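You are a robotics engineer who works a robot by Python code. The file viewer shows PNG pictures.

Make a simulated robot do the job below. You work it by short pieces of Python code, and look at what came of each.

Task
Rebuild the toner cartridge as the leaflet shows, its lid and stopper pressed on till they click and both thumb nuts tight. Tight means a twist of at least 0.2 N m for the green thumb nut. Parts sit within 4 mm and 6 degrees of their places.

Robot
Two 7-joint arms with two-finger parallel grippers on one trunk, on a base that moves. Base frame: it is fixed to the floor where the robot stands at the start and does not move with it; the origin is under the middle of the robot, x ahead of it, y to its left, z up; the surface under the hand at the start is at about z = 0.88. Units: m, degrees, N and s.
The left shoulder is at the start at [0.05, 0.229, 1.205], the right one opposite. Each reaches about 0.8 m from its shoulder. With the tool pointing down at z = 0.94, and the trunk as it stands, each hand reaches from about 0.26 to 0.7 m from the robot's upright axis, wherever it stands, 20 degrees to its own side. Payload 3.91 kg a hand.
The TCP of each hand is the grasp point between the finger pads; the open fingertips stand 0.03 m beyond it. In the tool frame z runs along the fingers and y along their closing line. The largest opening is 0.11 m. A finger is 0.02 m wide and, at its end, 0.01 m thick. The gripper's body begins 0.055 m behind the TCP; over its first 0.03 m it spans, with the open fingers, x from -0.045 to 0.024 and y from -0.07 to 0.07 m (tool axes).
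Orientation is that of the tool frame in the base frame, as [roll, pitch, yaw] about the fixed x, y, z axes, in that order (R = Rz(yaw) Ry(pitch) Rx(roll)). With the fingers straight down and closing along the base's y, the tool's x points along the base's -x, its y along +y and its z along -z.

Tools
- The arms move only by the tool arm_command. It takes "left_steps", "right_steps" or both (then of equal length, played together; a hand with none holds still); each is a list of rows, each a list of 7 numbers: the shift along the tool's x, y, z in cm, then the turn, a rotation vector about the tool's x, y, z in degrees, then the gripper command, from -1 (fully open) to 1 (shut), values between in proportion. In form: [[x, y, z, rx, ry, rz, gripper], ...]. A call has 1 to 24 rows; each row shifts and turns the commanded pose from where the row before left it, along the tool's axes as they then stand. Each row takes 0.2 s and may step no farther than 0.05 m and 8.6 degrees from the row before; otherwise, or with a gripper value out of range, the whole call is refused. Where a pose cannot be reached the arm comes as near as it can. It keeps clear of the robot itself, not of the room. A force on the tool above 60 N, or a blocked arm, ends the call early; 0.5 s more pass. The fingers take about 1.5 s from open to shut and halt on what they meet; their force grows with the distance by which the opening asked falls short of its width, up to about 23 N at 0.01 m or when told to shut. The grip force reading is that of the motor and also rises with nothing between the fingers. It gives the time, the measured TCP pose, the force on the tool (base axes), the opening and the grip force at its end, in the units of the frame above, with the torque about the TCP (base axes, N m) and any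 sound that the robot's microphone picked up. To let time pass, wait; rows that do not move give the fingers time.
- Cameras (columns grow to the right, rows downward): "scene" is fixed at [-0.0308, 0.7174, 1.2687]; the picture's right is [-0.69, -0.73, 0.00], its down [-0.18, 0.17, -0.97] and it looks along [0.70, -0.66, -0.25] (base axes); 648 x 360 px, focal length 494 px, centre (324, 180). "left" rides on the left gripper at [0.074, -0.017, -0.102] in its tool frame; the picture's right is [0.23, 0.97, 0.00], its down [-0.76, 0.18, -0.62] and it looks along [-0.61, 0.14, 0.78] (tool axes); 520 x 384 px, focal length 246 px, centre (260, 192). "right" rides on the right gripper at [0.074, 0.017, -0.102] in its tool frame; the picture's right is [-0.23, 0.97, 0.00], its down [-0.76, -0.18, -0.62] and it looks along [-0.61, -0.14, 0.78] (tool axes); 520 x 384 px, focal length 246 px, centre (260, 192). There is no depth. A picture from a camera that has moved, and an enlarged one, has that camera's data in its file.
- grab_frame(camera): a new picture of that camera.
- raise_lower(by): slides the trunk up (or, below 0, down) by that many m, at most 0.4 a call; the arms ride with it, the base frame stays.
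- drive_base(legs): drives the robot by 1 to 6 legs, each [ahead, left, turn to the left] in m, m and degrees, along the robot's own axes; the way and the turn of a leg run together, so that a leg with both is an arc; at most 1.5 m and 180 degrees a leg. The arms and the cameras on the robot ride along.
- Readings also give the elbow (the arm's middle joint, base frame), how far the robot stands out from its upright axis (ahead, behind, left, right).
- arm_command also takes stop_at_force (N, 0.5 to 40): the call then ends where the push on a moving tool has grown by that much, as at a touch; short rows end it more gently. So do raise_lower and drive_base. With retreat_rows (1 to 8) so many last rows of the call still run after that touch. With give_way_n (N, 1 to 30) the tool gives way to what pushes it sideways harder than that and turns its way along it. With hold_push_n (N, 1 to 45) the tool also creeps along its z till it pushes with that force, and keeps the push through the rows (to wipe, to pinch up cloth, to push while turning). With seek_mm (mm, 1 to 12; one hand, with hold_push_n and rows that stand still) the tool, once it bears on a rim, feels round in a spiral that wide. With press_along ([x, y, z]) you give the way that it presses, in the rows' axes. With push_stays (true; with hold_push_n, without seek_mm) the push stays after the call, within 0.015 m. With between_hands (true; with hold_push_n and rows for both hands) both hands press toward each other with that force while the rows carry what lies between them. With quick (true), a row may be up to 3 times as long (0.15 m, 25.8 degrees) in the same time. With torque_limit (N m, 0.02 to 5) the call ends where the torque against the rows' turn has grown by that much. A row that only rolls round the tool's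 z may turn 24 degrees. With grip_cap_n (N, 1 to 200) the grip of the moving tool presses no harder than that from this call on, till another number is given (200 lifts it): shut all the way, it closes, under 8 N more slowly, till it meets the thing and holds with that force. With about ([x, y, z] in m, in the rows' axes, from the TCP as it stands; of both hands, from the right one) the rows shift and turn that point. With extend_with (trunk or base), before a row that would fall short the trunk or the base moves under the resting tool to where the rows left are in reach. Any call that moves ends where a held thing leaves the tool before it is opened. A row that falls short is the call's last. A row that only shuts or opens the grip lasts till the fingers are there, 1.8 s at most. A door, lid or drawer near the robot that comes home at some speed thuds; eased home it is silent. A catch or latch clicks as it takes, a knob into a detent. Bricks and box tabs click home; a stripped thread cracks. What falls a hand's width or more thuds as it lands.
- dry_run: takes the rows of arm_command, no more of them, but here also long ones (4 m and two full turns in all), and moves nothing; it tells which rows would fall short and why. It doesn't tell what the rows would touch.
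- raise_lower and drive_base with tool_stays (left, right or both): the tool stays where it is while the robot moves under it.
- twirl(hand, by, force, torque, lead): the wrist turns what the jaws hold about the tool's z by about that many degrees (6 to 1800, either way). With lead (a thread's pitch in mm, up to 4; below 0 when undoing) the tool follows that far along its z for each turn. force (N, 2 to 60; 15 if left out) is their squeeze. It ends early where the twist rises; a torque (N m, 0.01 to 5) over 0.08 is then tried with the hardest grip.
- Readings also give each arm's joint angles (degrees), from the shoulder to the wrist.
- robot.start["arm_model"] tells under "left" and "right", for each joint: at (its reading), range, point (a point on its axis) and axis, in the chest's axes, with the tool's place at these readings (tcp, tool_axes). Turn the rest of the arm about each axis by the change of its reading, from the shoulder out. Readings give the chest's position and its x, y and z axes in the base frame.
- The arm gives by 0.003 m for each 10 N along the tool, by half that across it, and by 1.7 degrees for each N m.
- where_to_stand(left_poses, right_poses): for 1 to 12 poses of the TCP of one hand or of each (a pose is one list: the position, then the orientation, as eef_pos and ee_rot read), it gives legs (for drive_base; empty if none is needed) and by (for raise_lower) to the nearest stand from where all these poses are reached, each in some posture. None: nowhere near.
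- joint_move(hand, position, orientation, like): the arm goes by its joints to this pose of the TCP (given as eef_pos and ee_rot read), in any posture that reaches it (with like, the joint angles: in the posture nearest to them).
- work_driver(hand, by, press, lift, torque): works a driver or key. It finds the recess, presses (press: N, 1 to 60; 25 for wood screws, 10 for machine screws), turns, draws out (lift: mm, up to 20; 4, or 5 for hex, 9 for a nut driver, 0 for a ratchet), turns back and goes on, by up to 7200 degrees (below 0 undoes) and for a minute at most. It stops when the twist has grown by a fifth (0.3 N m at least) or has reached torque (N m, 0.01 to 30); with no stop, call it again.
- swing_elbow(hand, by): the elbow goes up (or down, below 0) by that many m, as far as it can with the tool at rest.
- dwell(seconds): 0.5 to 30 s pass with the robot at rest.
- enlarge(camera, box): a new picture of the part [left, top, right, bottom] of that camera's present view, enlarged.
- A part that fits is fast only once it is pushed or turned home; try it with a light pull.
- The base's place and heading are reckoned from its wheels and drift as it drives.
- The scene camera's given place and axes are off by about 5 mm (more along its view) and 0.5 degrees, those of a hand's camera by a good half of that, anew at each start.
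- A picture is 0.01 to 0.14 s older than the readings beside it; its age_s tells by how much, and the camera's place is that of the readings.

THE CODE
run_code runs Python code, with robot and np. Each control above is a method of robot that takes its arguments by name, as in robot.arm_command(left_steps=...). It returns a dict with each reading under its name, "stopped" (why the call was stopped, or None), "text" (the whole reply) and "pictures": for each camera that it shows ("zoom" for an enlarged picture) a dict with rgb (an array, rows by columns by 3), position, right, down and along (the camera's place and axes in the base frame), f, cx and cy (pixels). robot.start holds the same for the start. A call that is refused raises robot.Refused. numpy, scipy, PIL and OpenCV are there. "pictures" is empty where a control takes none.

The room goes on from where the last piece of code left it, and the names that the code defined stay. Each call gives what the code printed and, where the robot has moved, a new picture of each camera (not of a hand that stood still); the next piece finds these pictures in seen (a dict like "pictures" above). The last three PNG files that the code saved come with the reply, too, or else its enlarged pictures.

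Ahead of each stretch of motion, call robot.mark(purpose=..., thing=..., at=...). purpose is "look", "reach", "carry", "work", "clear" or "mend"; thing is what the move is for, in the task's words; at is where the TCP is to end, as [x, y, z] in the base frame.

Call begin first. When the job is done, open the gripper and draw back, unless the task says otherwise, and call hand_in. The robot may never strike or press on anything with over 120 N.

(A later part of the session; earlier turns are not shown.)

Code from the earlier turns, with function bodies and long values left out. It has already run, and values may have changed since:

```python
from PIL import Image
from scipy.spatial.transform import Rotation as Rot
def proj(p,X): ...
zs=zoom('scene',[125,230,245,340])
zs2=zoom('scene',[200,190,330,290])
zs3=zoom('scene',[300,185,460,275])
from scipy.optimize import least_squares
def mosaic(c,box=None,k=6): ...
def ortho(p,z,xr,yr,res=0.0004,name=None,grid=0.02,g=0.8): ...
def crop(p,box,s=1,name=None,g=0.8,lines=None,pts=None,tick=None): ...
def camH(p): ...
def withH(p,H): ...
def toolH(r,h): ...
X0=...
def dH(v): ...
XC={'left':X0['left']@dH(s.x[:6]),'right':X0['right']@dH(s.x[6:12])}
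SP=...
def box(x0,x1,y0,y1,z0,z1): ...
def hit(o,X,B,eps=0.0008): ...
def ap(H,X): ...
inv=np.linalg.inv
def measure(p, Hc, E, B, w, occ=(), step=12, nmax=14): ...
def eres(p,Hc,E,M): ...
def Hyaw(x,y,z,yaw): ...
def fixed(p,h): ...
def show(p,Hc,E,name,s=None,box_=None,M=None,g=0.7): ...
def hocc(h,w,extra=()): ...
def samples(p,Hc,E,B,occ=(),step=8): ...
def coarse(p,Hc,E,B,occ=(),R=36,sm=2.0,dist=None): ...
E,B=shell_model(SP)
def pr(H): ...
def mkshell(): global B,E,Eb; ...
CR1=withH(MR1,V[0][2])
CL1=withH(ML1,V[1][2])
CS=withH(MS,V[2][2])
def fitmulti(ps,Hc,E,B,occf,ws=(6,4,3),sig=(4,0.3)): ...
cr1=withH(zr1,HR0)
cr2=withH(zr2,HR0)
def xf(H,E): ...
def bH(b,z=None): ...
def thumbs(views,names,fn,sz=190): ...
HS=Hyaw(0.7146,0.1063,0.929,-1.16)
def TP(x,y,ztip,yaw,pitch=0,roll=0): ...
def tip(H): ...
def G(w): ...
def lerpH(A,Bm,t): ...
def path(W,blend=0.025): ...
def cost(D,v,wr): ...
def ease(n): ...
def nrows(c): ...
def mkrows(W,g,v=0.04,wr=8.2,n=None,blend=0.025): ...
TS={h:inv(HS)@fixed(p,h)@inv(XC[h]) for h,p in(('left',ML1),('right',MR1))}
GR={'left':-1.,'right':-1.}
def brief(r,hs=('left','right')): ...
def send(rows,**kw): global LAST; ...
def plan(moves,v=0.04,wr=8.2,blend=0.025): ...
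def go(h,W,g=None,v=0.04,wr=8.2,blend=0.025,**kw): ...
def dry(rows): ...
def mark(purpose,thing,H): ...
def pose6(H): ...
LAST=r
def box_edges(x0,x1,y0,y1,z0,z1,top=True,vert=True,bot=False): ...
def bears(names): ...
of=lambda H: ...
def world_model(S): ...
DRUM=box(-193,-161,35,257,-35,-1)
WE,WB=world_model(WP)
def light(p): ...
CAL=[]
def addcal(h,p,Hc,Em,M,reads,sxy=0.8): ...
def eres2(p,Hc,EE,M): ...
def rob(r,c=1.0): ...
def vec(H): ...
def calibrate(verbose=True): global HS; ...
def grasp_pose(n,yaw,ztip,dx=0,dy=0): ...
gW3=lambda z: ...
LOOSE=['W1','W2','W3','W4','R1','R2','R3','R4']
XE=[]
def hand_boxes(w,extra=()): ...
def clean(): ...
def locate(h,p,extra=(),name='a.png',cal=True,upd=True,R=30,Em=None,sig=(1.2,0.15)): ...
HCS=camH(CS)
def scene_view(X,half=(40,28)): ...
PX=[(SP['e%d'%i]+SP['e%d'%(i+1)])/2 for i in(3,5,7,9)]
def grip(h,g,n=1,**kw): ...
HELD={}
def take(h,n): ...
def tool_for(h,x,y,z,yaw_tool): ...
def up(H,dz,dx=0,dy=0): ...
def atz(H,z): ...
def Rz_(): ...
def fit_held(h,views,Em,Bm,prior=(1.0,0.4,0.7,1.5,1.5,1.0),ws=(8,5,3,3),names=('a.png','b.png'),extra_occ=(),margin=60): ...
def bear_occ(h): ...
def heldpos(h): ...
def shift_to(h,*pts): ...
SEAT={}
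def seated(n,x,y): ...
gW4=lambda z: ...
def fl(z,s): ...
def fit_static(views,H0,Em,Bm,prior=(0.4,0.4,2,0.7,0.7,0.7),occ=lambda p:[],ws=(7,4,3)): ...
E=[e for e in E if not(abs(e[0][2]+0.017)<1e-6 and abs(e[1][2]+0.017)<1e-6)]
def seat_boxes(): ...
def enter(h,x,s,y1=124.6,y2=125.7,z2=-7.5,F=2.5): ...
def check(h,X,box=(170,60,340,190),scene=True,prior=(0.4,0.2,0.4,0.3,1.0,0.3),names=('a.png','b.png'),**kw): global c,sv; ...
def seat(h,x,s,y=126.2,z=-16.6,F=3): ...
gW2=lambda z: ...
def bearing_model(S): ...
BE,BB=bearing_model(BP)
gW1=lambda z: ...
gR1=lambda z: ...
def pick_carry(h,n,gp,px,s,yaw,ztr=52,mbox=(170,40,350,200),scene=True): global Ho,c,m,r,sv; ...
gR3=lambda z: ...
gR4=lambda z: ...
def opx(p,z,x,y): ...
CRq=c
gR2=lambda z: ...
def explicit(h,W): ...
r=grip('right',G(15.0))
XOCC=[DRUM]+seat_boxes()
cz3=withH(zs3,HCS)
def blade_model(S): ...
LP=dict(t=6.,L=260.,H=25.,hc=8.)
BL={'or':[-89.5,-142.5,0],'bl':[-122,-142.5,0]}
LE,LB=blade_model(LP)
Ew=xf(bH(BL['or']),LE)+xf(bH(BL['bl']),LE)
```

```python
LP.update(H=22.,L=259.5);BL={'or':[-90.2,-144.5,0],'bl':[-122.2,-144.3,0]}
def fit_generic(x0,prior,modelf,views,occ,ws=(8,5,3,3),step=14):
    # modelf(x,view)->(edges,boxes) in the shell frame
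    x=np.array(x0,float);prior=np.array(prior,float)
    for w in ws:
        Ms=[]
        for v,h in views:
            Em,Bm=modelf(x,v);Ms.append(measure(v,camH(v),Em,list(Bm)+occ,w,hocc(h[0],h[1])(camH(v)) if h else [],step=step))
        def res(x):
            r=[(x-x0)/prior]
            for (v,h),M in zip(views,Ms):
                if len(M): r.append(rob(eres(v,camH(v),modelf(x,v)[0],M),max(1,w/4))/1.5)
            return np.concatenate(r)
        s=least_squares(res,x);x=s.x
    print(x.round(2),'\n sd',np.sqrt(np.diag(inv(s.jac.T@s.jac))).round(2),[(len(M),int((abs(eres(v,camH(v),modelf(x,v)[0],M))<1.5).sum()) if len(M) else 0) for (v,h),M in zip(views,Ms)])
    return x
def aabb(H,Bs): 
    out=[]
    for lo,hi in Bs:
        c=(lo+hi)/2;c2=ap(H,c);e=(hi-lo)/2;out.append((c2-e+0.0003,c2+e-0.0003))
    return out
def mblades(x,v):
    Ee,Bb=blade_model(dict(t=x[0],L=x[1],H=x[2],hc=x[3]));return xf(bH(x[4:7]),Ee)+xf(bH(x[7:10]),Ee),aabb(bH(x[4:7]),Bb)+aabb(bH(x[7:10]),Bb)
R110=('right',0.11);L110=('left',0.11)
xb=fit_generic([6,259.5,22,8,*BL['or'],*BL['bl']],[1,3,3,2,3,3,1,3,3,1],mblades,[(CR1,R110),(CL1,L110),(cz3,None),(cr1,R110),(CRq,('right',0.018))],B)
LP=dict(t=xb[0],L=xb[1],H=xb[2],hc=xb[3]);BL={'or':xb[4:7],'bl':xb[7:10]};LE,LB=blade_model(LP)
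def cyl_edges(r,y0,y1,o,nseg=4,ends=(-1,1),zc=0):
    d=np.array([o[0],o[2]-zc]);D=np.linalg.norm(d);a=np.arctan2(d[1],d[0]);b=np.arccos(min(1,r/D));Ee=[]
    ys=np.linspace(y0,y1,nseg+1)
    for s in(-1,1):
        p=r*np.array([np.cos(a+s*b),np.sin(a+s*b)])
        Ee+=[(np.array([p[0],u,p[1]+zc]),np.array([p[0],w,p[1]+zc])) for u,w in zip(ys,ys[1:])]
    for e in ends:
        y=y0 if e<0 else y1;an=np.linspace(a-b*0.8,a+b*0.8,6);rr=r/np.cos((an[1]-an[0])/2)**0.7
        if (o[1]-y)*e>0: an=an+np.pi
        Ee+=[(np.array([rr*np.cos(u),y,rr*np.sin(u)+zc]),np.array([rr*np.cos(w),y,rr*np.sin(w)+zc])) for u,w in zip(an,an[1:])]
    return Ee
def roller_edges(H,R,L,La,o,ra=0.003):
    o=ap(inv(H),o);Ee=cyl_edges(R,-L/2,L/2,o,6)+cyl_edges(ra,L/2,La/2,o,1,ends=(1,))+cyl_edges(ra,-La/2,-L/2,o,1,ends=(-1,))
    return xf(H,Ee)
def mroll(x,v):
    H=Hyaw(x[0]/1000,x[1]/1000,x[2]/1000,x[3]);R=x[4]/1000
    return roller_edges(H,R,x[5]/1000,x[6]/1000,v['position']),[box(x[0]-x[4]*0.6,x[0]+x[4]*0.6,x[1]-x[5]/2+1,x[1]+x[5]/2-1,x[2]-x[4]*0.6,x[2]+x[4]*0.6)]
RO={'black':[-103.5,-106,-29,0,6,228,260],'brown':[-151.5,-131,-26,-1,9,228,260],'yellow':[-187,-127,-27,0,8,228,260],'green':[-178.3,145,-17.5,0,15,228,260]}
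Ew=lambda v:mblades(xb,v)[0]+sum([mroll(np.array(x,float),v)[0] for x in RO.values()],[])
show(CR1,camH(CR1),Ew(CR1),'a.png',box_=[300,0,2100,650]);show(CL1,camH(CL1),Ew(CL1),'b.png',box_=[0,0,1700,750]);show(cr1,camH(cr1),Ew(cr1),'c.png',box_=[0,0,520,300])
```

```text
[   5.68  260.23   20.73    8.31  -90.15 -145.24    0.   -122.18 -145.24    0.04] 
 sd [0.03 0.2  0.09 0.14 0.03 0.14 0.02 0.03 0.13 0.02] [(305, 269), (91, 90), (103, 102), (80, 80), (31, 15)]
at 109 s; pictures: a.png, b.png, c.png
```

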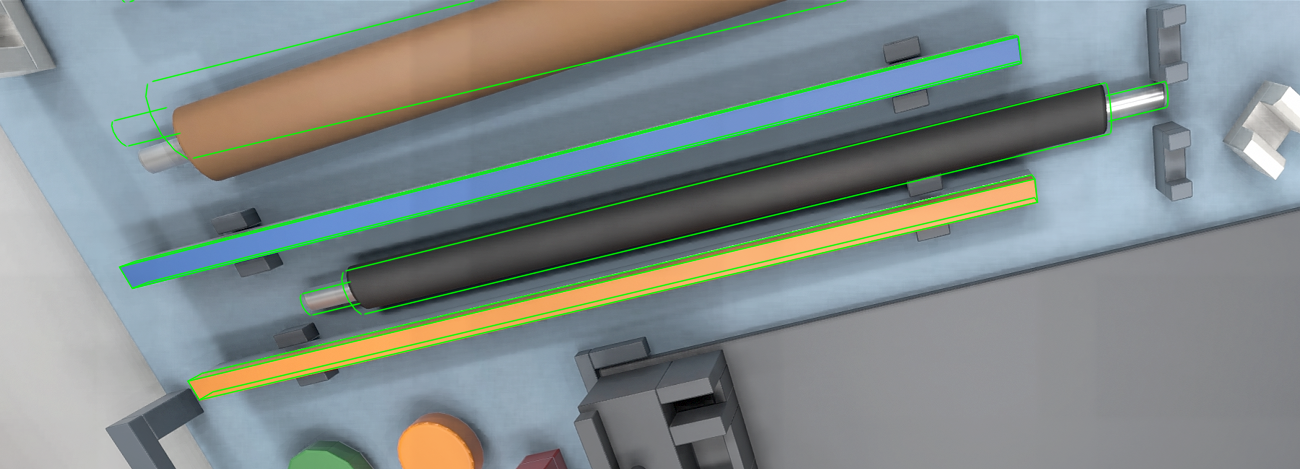

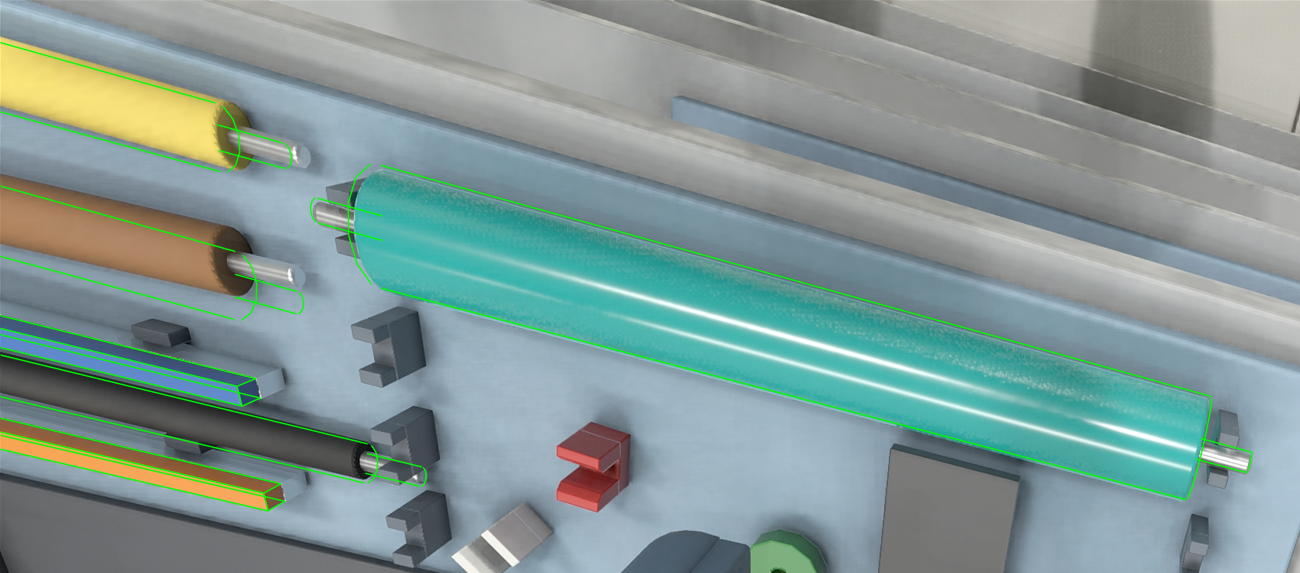

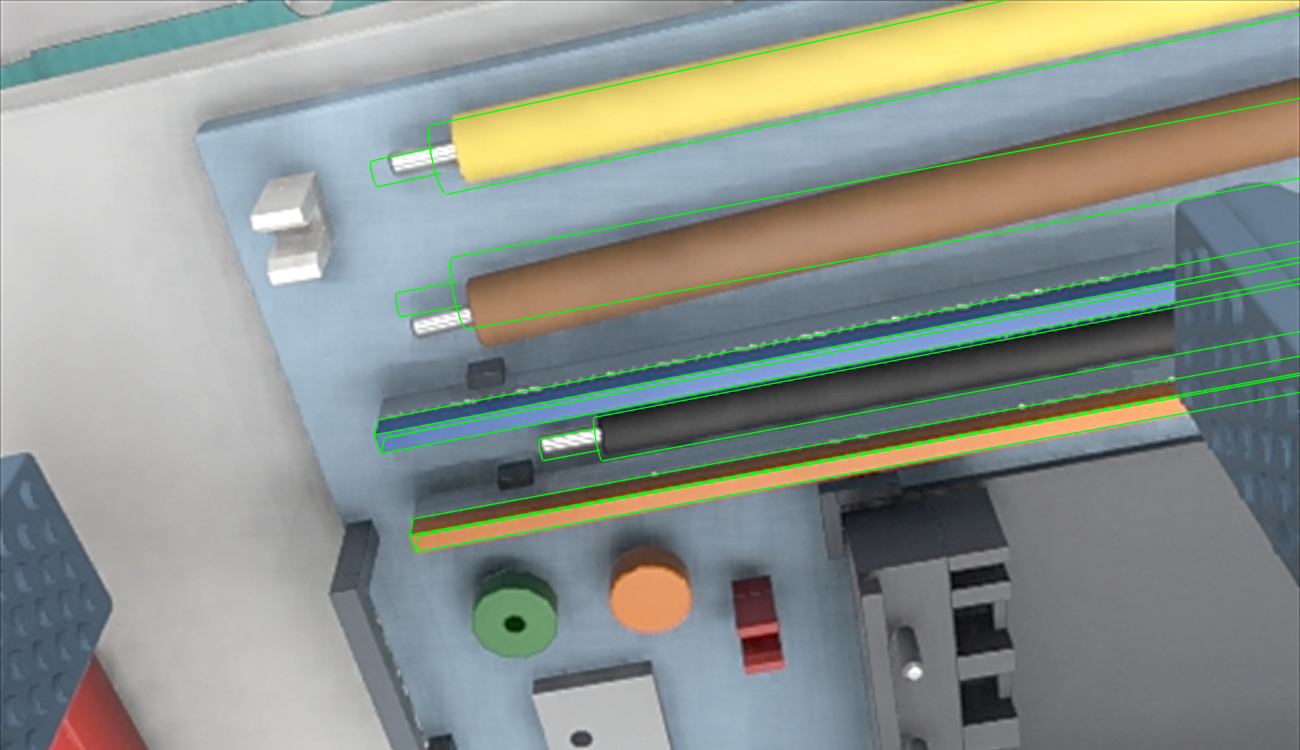

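```python
RO={'black':[-103.6,-106,-29.5,0,5.6,225,258],'brown':[-151,-128.5,-26.5,2.2,8.7,225,258],'yellow':[-188.7,-122.5,-27.5,-0.3,7.7,225,258],'green':[-178.3,145.3,-17.5,0,14.7,225,258]}
CS0=withH(zs,HCS);cz2=withH(zs2,HCS)
vv={'black':[(CR1,R110),(CL1,L110),(cr1,R110),(cr2,R110)],'brown':[(CR1,R110),(CL1,L110),(cr1,R110),(cr2,R110),(cz3,None)],'yellow':[(CL1,L110),(cr1,R110),(cr2,R110),(cz3,None)],'green':[(CL1,L110),(cr2,R110),(CS,None)]}
for n in RO:
    print(n);RO[n]=fit_generic(RO[n],[3,3,1,2,1,4,4],mroll,vv[n],B+WB+mblades(xb,None)[1],ws=(10,6,4,3))
show(CR1,camH(CR1),Ew(CR1),'a.png',box_=[300,0,2100,650]);show(CL1,camH(CL1),Ew(CL1),'b.png',box_=[0,0,1700,750]);show(cr1,camH(cr1),Ew(cr1),'c.png',box_=[0,0,520,300])
```

```text
black
[-103.97 -105.8   -30.19   -0.16    5.98  225.6   258.38] 
 sd [0.04 0.07 0.16 0.02 0.03 0.19 0.23] [(144, 138), (56, 44), (18, 16), (17, 14)]
brown
[-151.28 -129.58  -27.21    2.18    8.97  225.26  259.12] 
 sd [0.03 0.11 0.15 0.03 0.03 0.19 0.21] [(72, 71), (41, 39), (33, 29), (23, 22), (38, 36)]
yellow
[-188.02 -122.48  -28.09    0.04    7.97  225.31  259.4 ] 
 sd [0.12 0.19 0.18 0.06 0.05 0.35 0.43] [(55, 53), (30, 27), (32, 30), (38, 37)]
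green
[-177.95  145.45  -16.91   -0.06   14.93  225.56  257.92] 
 sd [0.05 0.07 0.08 0.03 0.03 0.19 0.22] [(132, 123), (21, 21), (81, 74)]
at 109 s; pictures: a.png, b.png, c.png
```

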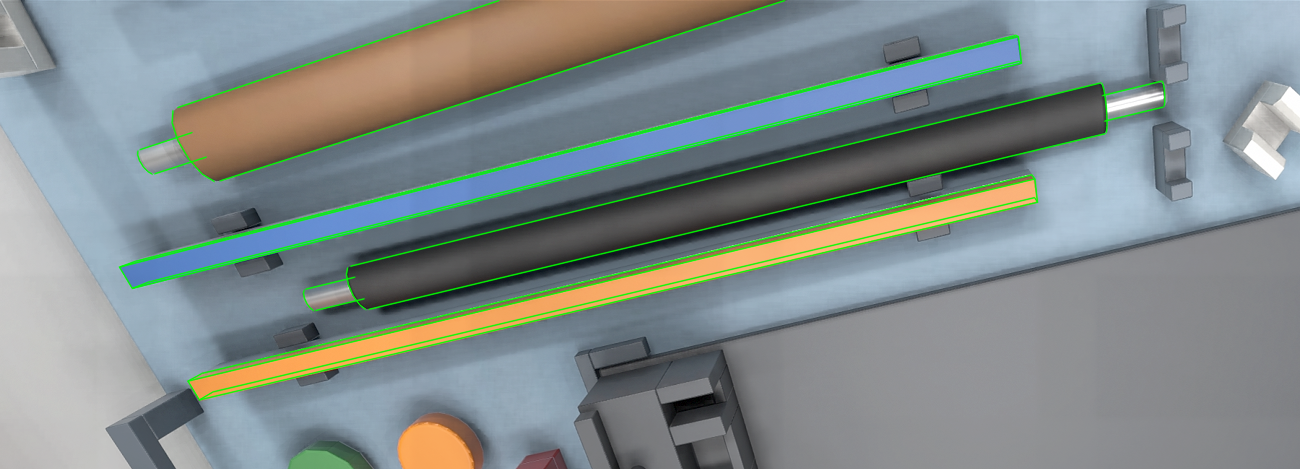

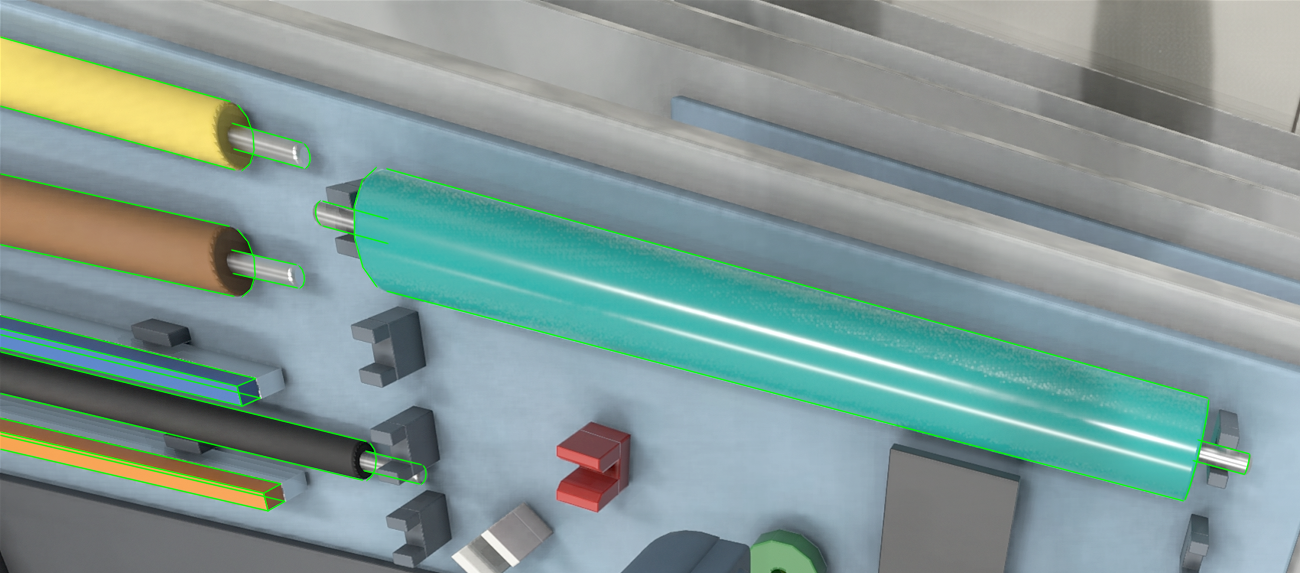

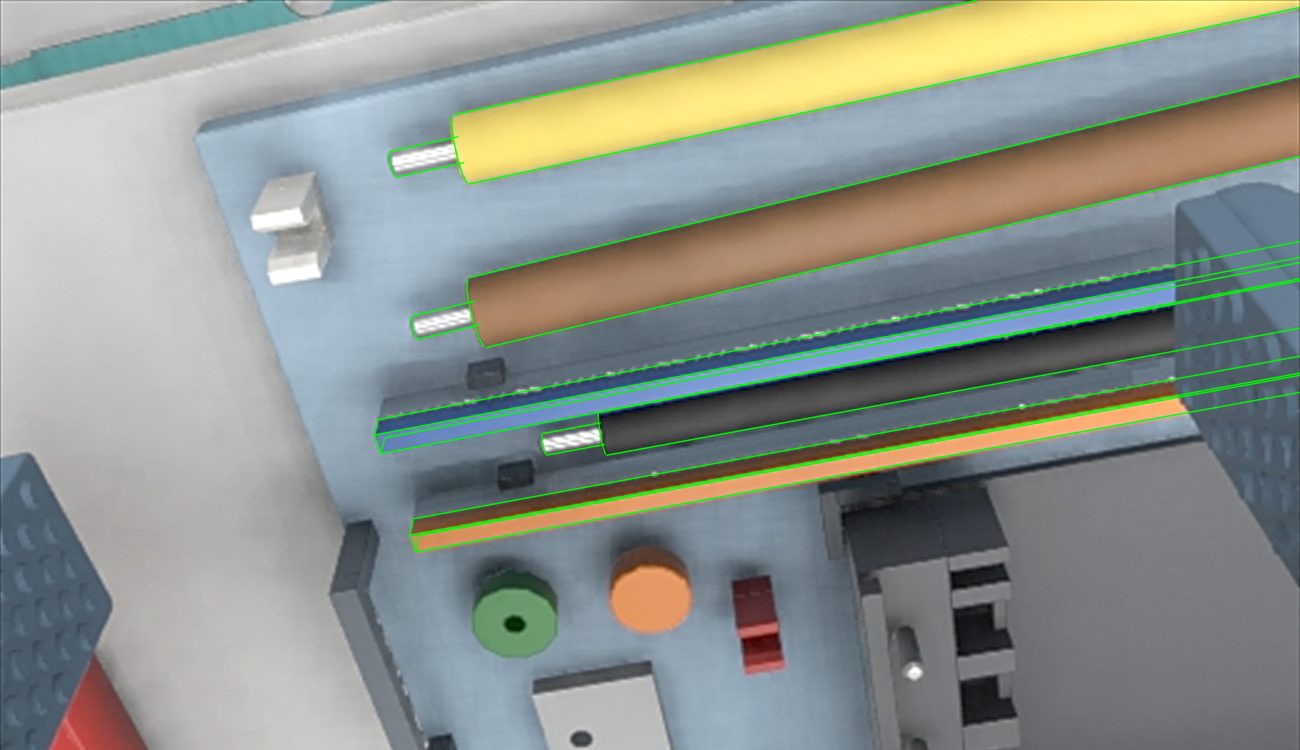

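```python
gB=lambda n,z:TP(BL[n][0],BL[n][1],z,90+BL[n][2])
mark("reach","blue blade",gB('bl',-20.8))
r=go('right',[atz(TS['right'],48),gB('bl',45),gB('bl',0)],lambda t,H:G(15) if t<0.3 else G(11),v=0.03,blend=0.02)
BLOOSE=['or','bl'];RLOOSE=['black','brown','yellow','green']
def scene_parts(h):
    global XE,XOCC
    o=(TS[h]@XC[h])[:3,3];v={'position':o};XE=[];XOCC=seat_boxes()
    for n in BLOOSE: XE+=xf(bH(BL[n]),LE);XOCC+=aabb(bH(BL[n]),LB)
    for n in RLOOSE: e_,b_=mroll(RO[n],v);XE+=e_;XOCC+=b_
    for H in SEAT.values(): XE+=xf(H,BE)
    XOCC=[b for b in XOCC[len(SEAT):]]+sum([aabb(H,BB) for H in SEAT.values()],[])
scene_parts('right')
m=mosaic('right',[170,0,430,200]);c=locate('right',m)
sv=scene_view([-13,-126,5]);Ho=fit_static([sv],SEAT['R2'],BE,BB);crop(sv,[60,20,420,316],2.8,'b.png',lines=xf(SEAT['R2'],BE),g=0.6);
```

```text
t 112.0 stopped None
  right read [-122.02 -147.15    0.12   90.34   -0.08   -0.09] est [-122.18 -145.24    0.     90.04    0.      0.  ] F [-0.8, 0.2, -0.3] T [0.0, 0.01, 0.01] w 0.0109 gf 0.0 q [81.9, 44.3, -91.1, 108.5, -97.8, 85.3, -24.5]
  ["right joints allow a turn about the tool's z of: [200.0, -140.0]"]
locate right n 399 inl 351 med 0.63 coarse 2.48 
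  vision [-121.93 -146.44   -0.99   90.36   -0.01   -0.01] 
  pred   [-122.18 -145.24    0.     90.04    0.      0.  ] 
  read   [-121.69 -146.89    0.41   90.43   -0.05   -0.12] sd [0.07 0.06 0.05 0.06 0.09 0.02]
static [ -13.01 -126.04  -16.92   -0.17    0.07    0.02] sd [0.32 0.31 0.23 0.61 0.58 0.63] n [(37, 34)]
at 112 s; pictures: scene, right, a.png, b.png
```

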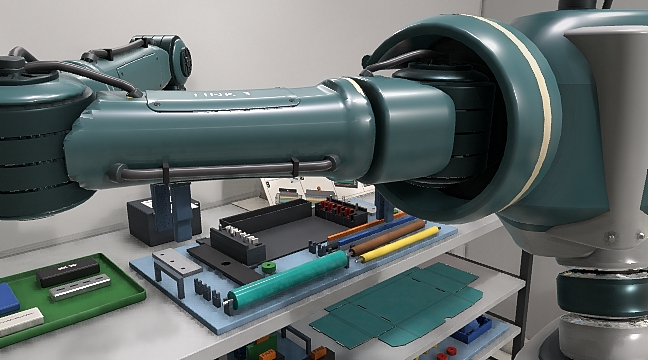

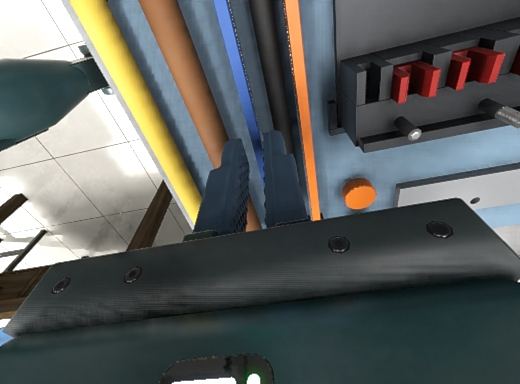

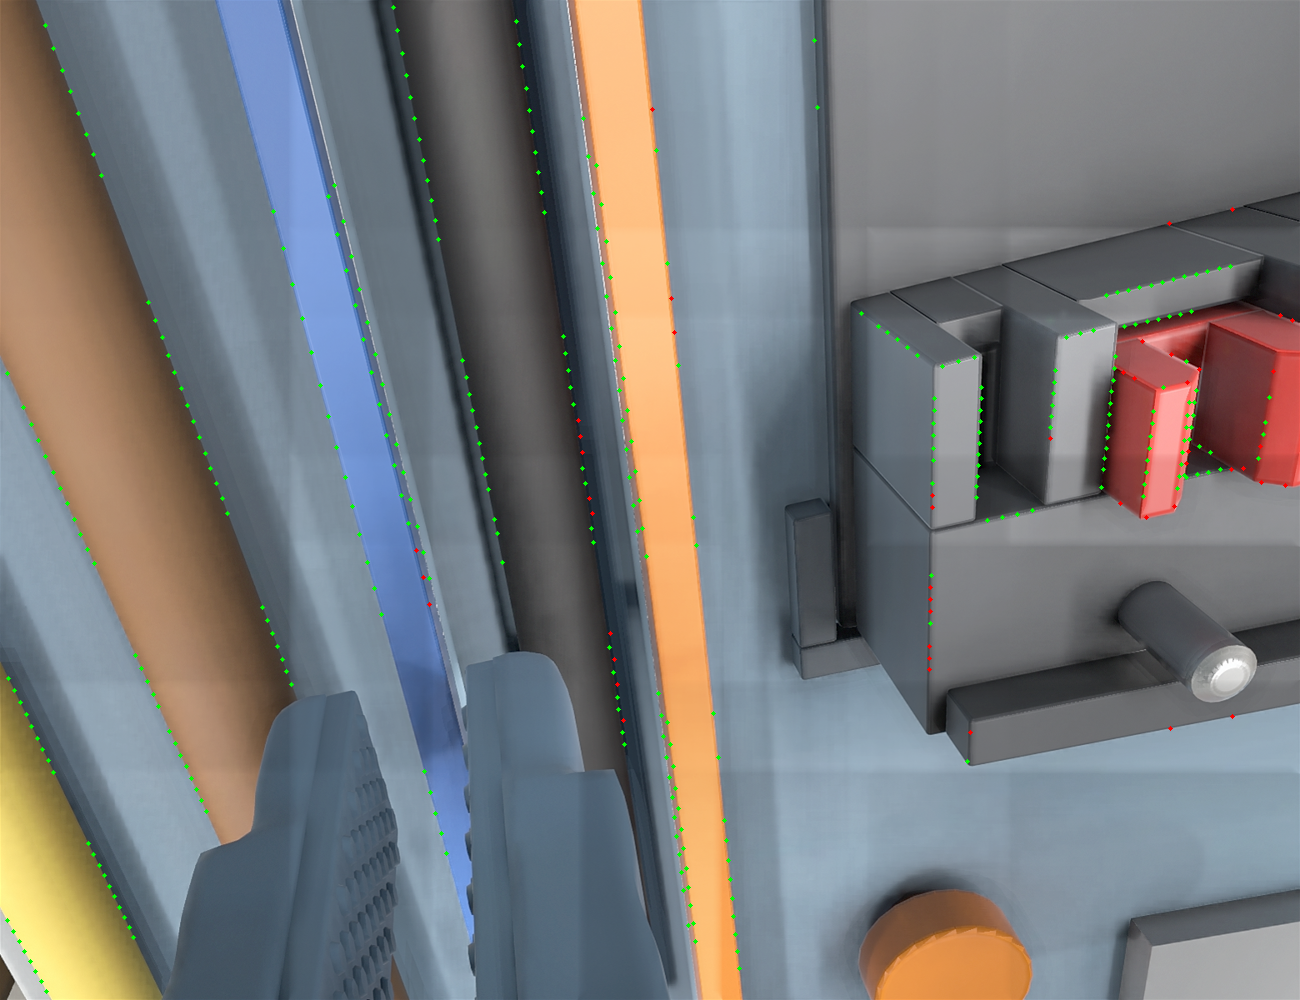

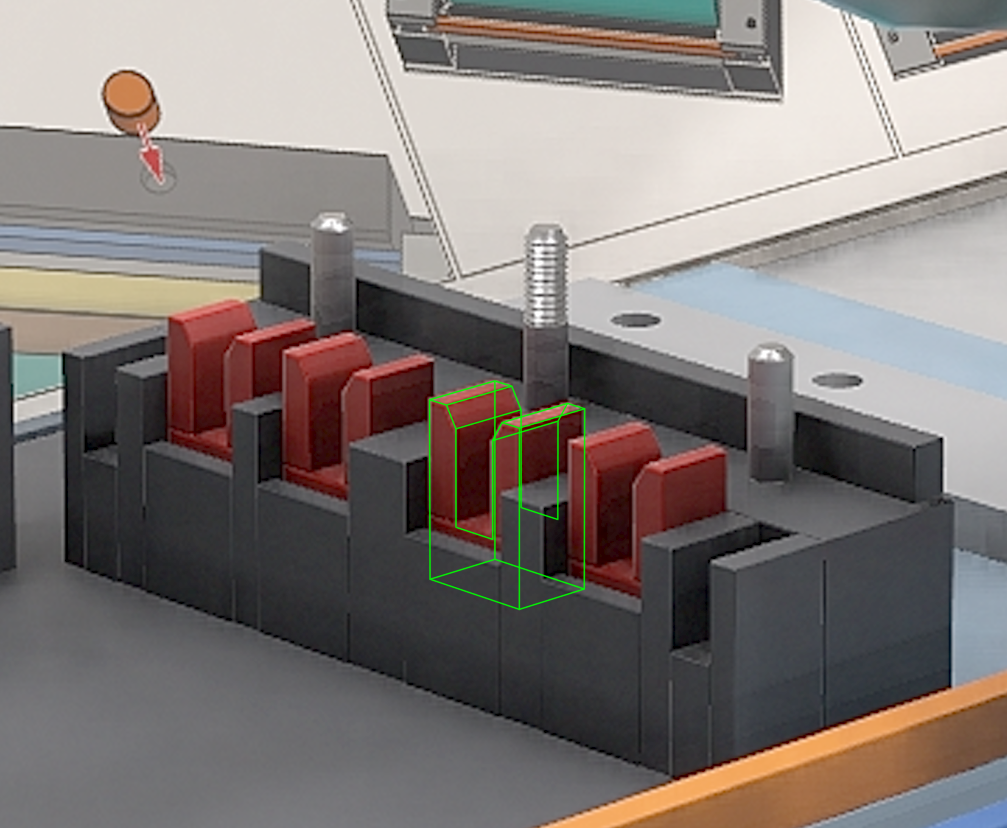

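```python
r=go('right',[gB('bl',-8),gB('bl',-21)],v=0.007,blend=0.003,stop_at_force=4)
assert not r['stopped']
r=grip('right',1.0)
BLOOSE.remove('bl');scene_parts('right')
m=mosaic('right',[170,0,430,200]);c=locate('right',m,[box(-140,140,-4,4,20,48)])
Hb=inv(TS['right'])@bH(BL['bl']);print(pr(Hb))
Hb[1,3]=0;e=Rot.from_matrix(Hb[:3,:3]).as_euler('xyz',degrees=True);Hb[:3,:3]=Rot.from_euler('xyz',[e[0],0,90],degrees=True).as_matrix();HELD['right']=Hb;print(pr(Hb))
```

```text
t 113.4 stopped None
  right read [-122.09 -143.7   -20.58   89.94   -0.08   -0.19] est [-122.18 -145.24  -21.     90.04    0.      0.  ] F [-0.4, -0.2, 0.3] T [0.01, -0.02, 0.01] w 0.0109 gf 0.0 q [79.7, 43.5, -92.2, 107.5, -100.1, 83.2, -23.9]
  ["right joints allow a turn about the tool's z of: [200.0, -140.0]"]
t 114.0 stopped None
  right read [-122.19 -143.81  -20.58   89.94   -0.08   -0.19] est [-122.18 -145.24  -21.     90.04    0.      0.  ] F [0.1, 0.5, 0.0] T [-0.04, -0.03, 0.01] w 0.0055 gf 22.3 q [79.7, 43.6, -92.2, 107.5, -100.1, 83.2, -23.9]
  ["right joints allow a turn about the tool's z of: [200.0, -140.0]"]
locate right n 194 inl 136 med 0.85 coarse 2.12 
  vision [-122.54 -144.13  -21.01   90.37    0.19   -0.11] 
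  pred   [-122.18 -145.24  -21.     90.04    0.      0.  ] 
  read   [-121.63 -143.97  -20.14   89.99   -0.11   -0.15] sd [0.07 0.06 0.06 0.08 0.11 0.03]
[ -1.15   0.4   44.17 179.89   0.19  90.33]
[ -1.15   0.    44.17 179.89   0.    90.  ]
at 114 s; pictures: scene, right, a.png
```

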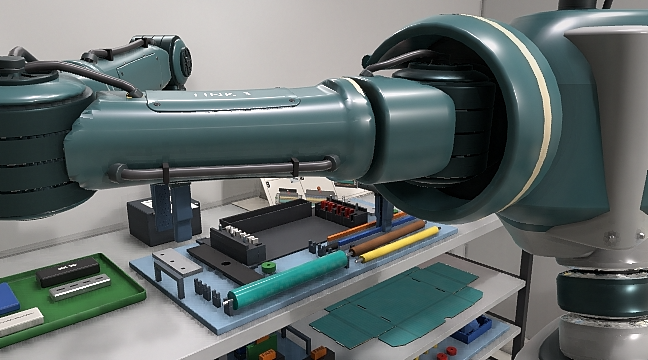

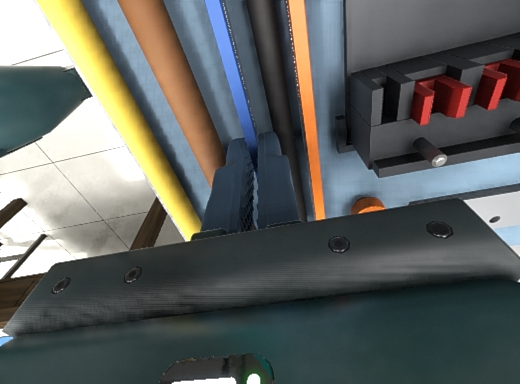

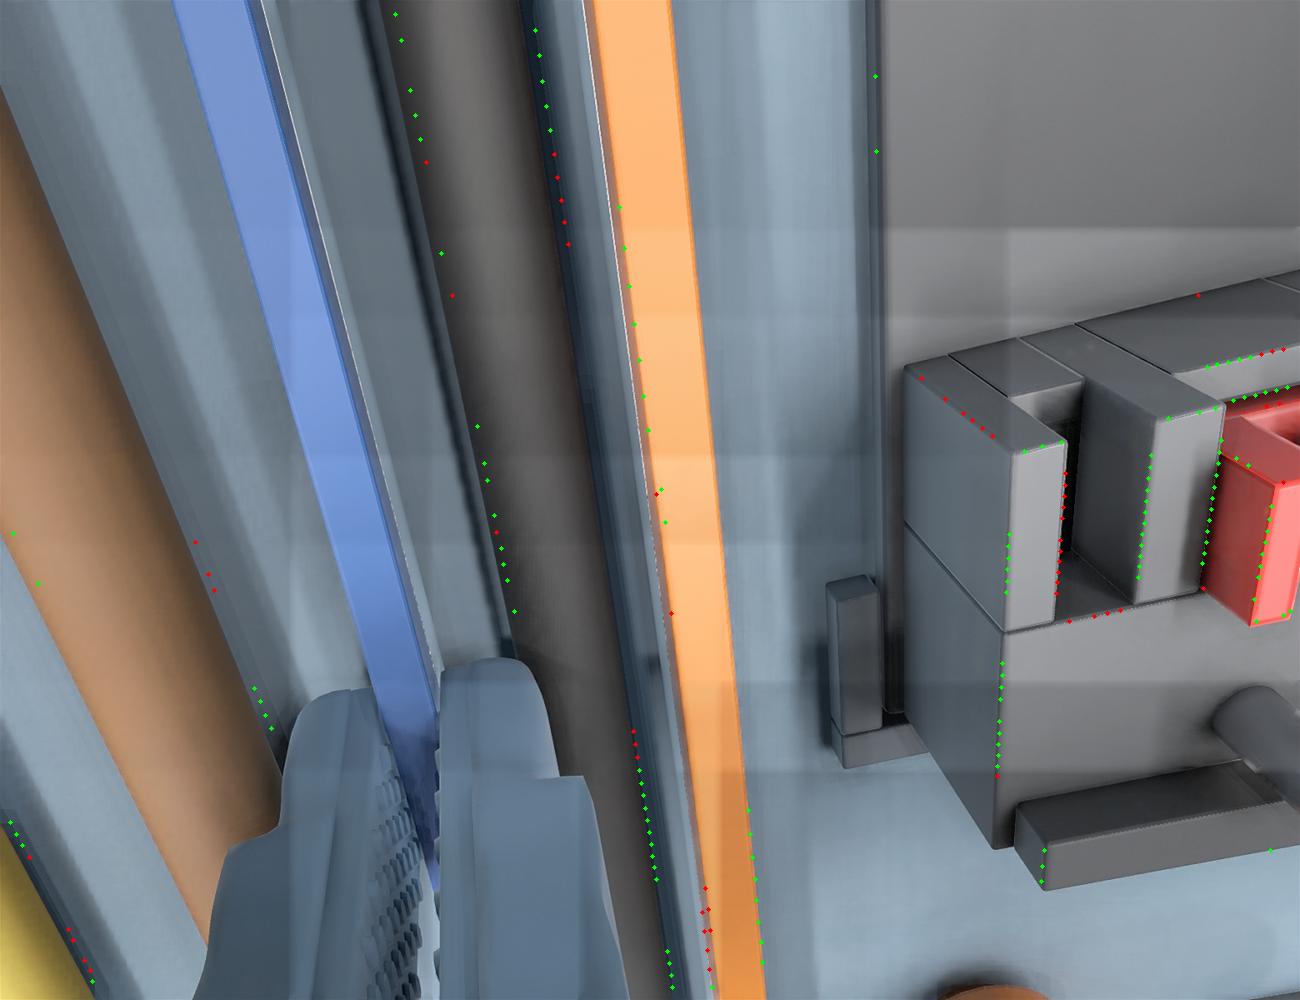

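```python
CAL.pop();TS['right']=TP(-122.2,-144.13,-21.0,90.0,pitch=-0.13)
XS=[(SP['e1']+SP['e2'])/2,(SP['e11']+SP['e12'])/2];print(XS)
hv=tool_for('right',XS[1],0,5,90)
mark("carry","blue blade",tool_for('right',XS[1],0,-10,90))
rows=plan({'right':([atz(TS['right'],58),atz(hv,58),atz(hv,30),hv],1.0)},v=0.03,blend=0.018);dry(rows)
r=send(rows)
```

```text
[np.float64(-57.04250762411607), np.float64(57.10758163870442)]
13 rows: every row is in reach
t 116.9 stopped None
  right read [58.06  1.57 18.71 89.94 -0.08 -0.09] est [57.11  1.12 19.17 90.    0.   -0.11] F [0.7, -0.1, -0.7] T [0.02, -0.01, -0.01] w 0.0054 gf 22.6 q [85.5, -5.2, -89.3, 29.8, -93.2, 86.4, -53.6]
  ["right joints allow a turn about the tool's z of: [220.0, -110.0]"]
at 117 s; pictures: scene, right
```

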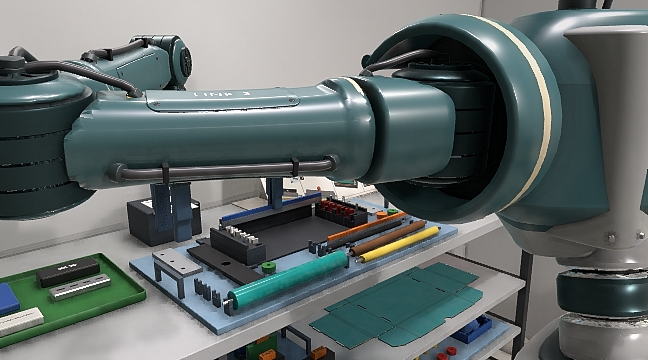

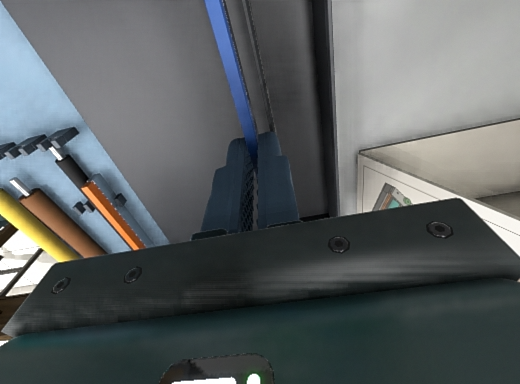

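```python
def locate(h,p,extra=(),name='a.png',cal=True,upd=True,R=24,Em=None,sig=(1.2,0.15),ws=(14,8,5,3,3),use_coarse=True):
    w=LAST[h+'_grip_width'];e2,o2=bears(LOOSE);Em=(E+WE+e2+XE) if Em is None else Em;Bm=B+WB+XOCC
    of=lambda H:hocc(h,w,extra)(H)+o2
    Tr=lerpH(inv(HS)@toolH(LAST,h),inv(HS)@camH(p)@inv(X0[h]),0.5);Tr[2,3]-=0.0008
    Hc=Tr@XC[h];info=(0,0,0)
    if use_coarse: Hc,info=coarse(p,Hc,Em,Bm,of(Hc),R=R)
    v=vec(inv(Tr)@Hc@inv(XC[h]));EE=(np.array([e[0] for e in Em]),np.array([e[1] for e in Em]))
    for ww in ws:
        M=measure(p,Hc,Em,Bm,ww,of(Hc))
        s=least_squares(lambda v:np.r_[rob(eres2(p,Tr@dH(v)@XC[h],EE,M),max(1,ww/4))/1.5,v[:3]/sig[0],v[3:]/sig[1]],v);v=s.x;Hc=Tr@dH(v)@XC[h]
    r=eres2(p,Hc,EE,M);Tn=Tr@dH(v)
    print('locate',h,'n',len(M),'inl',int((abs(r)<1.5).sum()),'med',np.median(abs(r)).round(2),'coarse',info[2],'\n  vision',tip(Tn),'\n  pred  ',tip(TS[h]),'\n  read  ',tip(Tr),'sd',np.sqrt(np.diag(inv(s.jac.T@s.jac))).round(2))
    if cal: addcal(h,p,Hc,Em,M,[toolH(LAST,h),camH(p)@inv(X0[h])])
    if upd: TS[h]=Tn
    if name: show(p,Hc,Em,name,box_=[0,0,p['rgb'].shape[1],p['rgb'].shape[0]],M=M)
    clean();return withH(p,Hc)
def split(Es,L=0.04):
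    out=[]
    for a,b in Es:
        n=max(1,int(np.linalg.norm(b-a)/L));out+=[(a+(b-a)*i/n,a+(b-a)*(i+1)/n) for i in range(n)]
    return out
E=split(E)
LE2=split(LE,0.03)
for s_ in(-1,1):
    for a_ in(-1,1): LE2.append((np.array([a_*LP['t']/2,s_*LP['L']/2,0])/1000,np.array([a_*LP['t']/2,s_*LP['L']/2,12])/1000))
def ends(h,L=125):
    Ho=TS[h]@HELD[h];return np.array([ap(Ho,[0,s*L/1000,0])*1000 for s in(1,-1)]).round(2)
def blade_check(h,x,first=False):
    global c,s1,s2,m
    scene_parts(h);m=mosaic(h,[60,0,345,215]);c=locate(h,m,[box(-140,140,-4,4,20,48)],name='c.png')
    s1=scene_view([x,115,10]);s2=scene_view([x,-115,10])
    Ho=fit_held(h,[c,s1,s2],LE2,LB,prior=(0.7,0.3,1.0,0.4,1.0 if first else 0.4,0.4),ws=(10,6,4,3),names=(None,None,None),extra_occ=seat_boxes())
    print('ends',ends(h))
    ims=[crop(s,[100,50,380,286],2.3,lines=xf(Ho,LE2),g=0.6) for s in(s1,s2)];Image.fromarray(np.hstack(ims)).save('a.png')
    crop(c,[700,0,1500,1000],0.9,'b.png',lines=xf(Ho,LE2),g=0.6)
blade_check('right',XS[1],True)
```

```text
locate right n 110 inl 88 med 0.29 coarse 2.34 
  vision [58.11  2.57 17.14 90.03 -0.2  -0.2 ] 
  pred   [57.11  1.12 19.17 90.    0.   -0.11] 
  read   [58.58  1.7  17.97 90.04 -0.13 -0.12] sd [0.17 0.08 0.14 0.06 0.1  0.05]
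held dv [-0.32  0.25 -1.76 -0.8  -0.08 -0.1 ] sd [0.2  0.1  0.05 0.28 0.04 0.05] n [(78, 45), (84, 84), (66, 65)] 
  in shell frame [58.41  1.14  4.73  0.01 -1.01  0.13]
ends [[  58.13  126.14    4.76]
 [  58.68 -123.86    4.71]]
at 117 s; pictures: c.png, a.png, b.png
```

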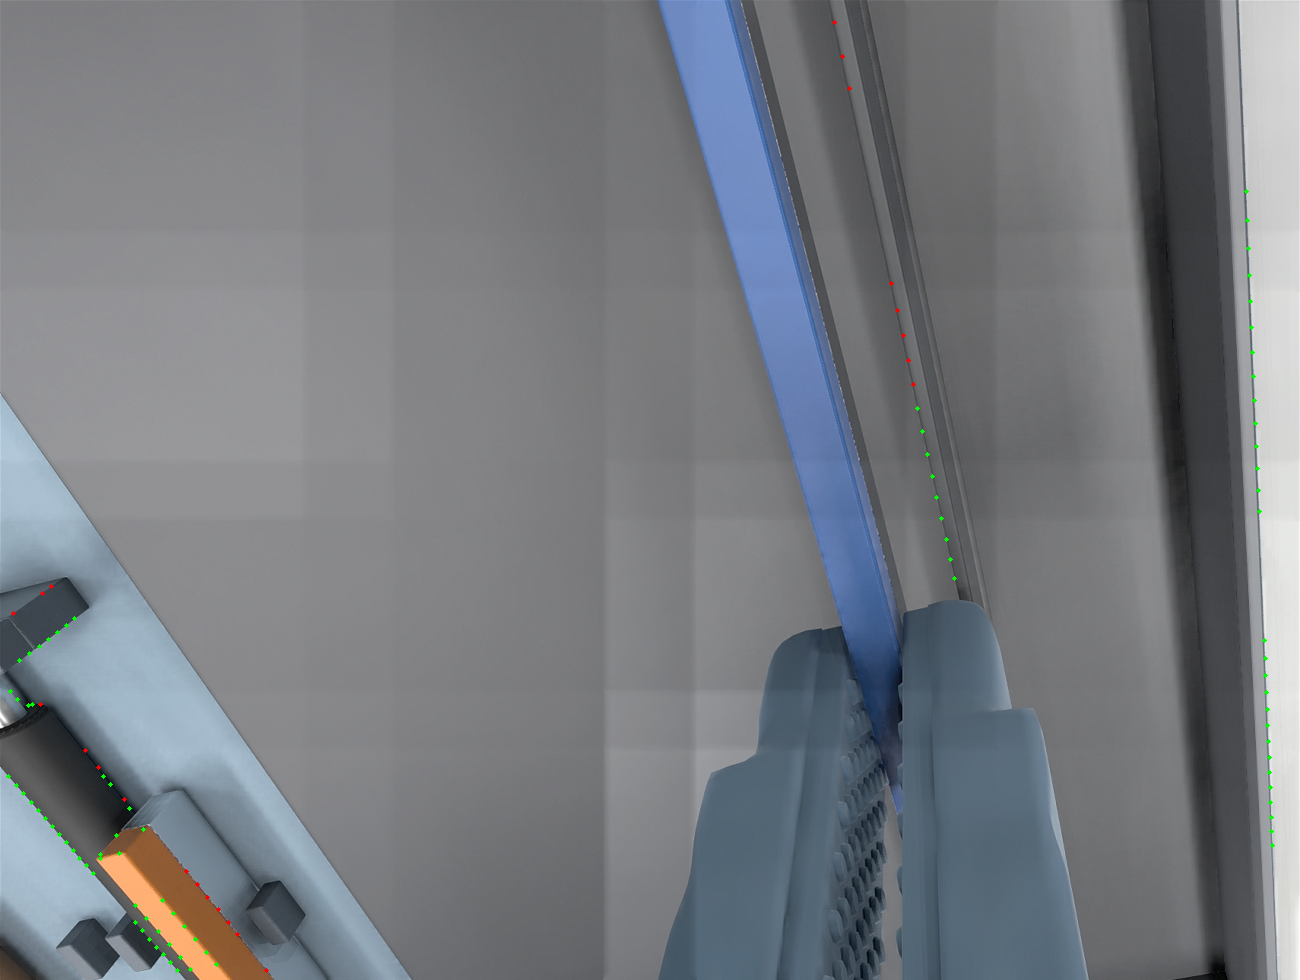

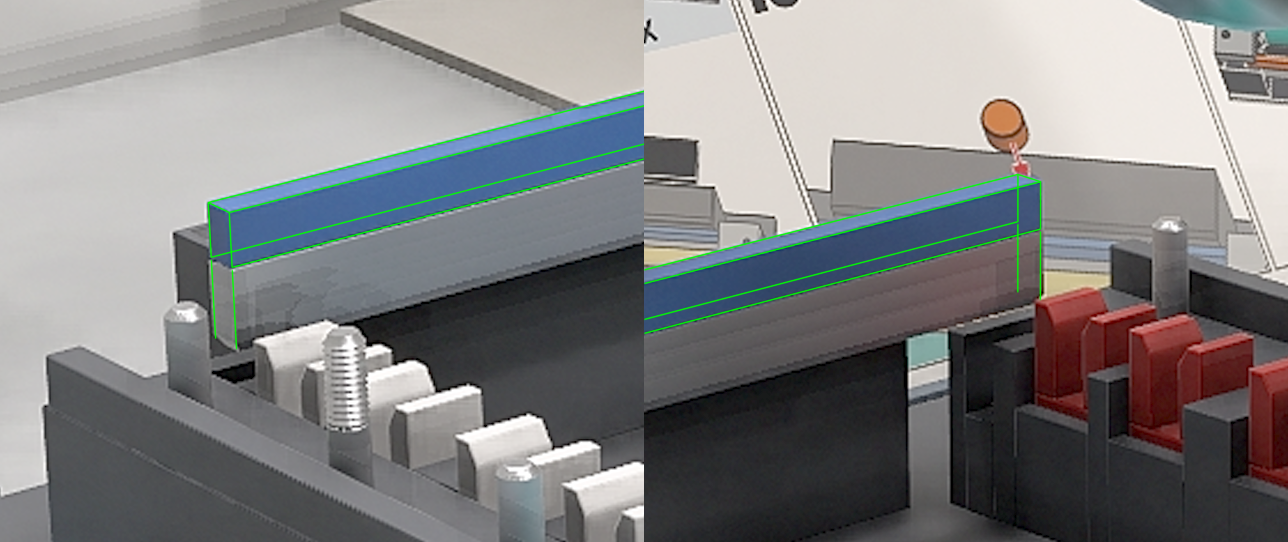

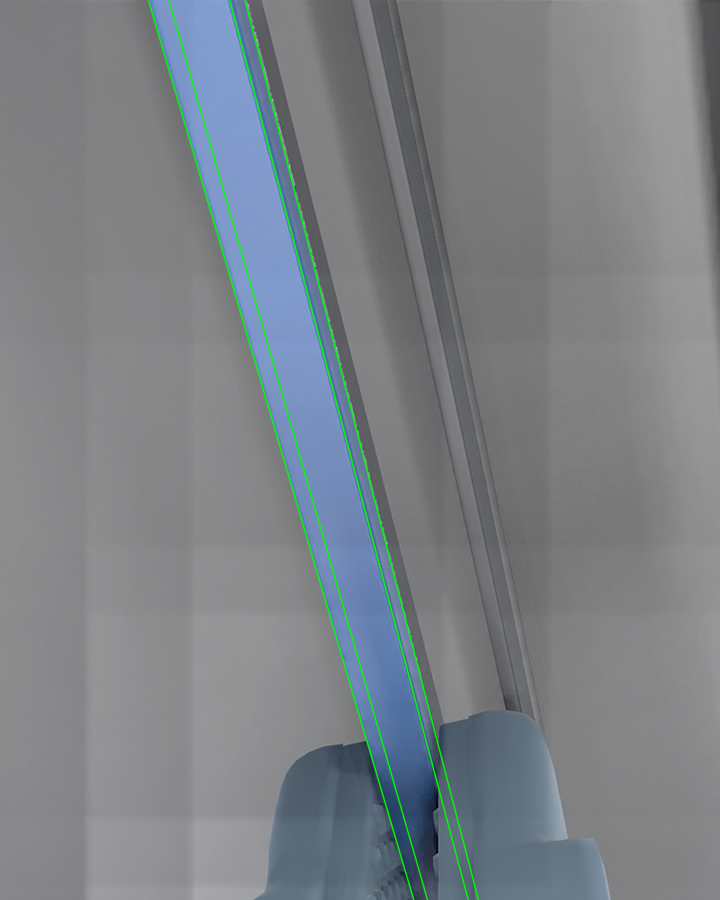

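```python
CAL.pop()
a=ortho(CR1,0.0041,(0.06,0.115),(-0.115,-0.06),0.00008,'a.png',grid=0.005,g=0.6)
b=ortho(c,0.0041,(0.05,0.115),(0.02,0.07),0.00008,'b.png',grid=0.005,g=0.6)
u,v=proj(CS,[0.07,0.105,0.004]);crop(CS,[u-90,v-60,u+90,v+50],6,'c.png',g=0.6);
```

```text
at 117 s; pictures: a.png, b.png, c.png
```

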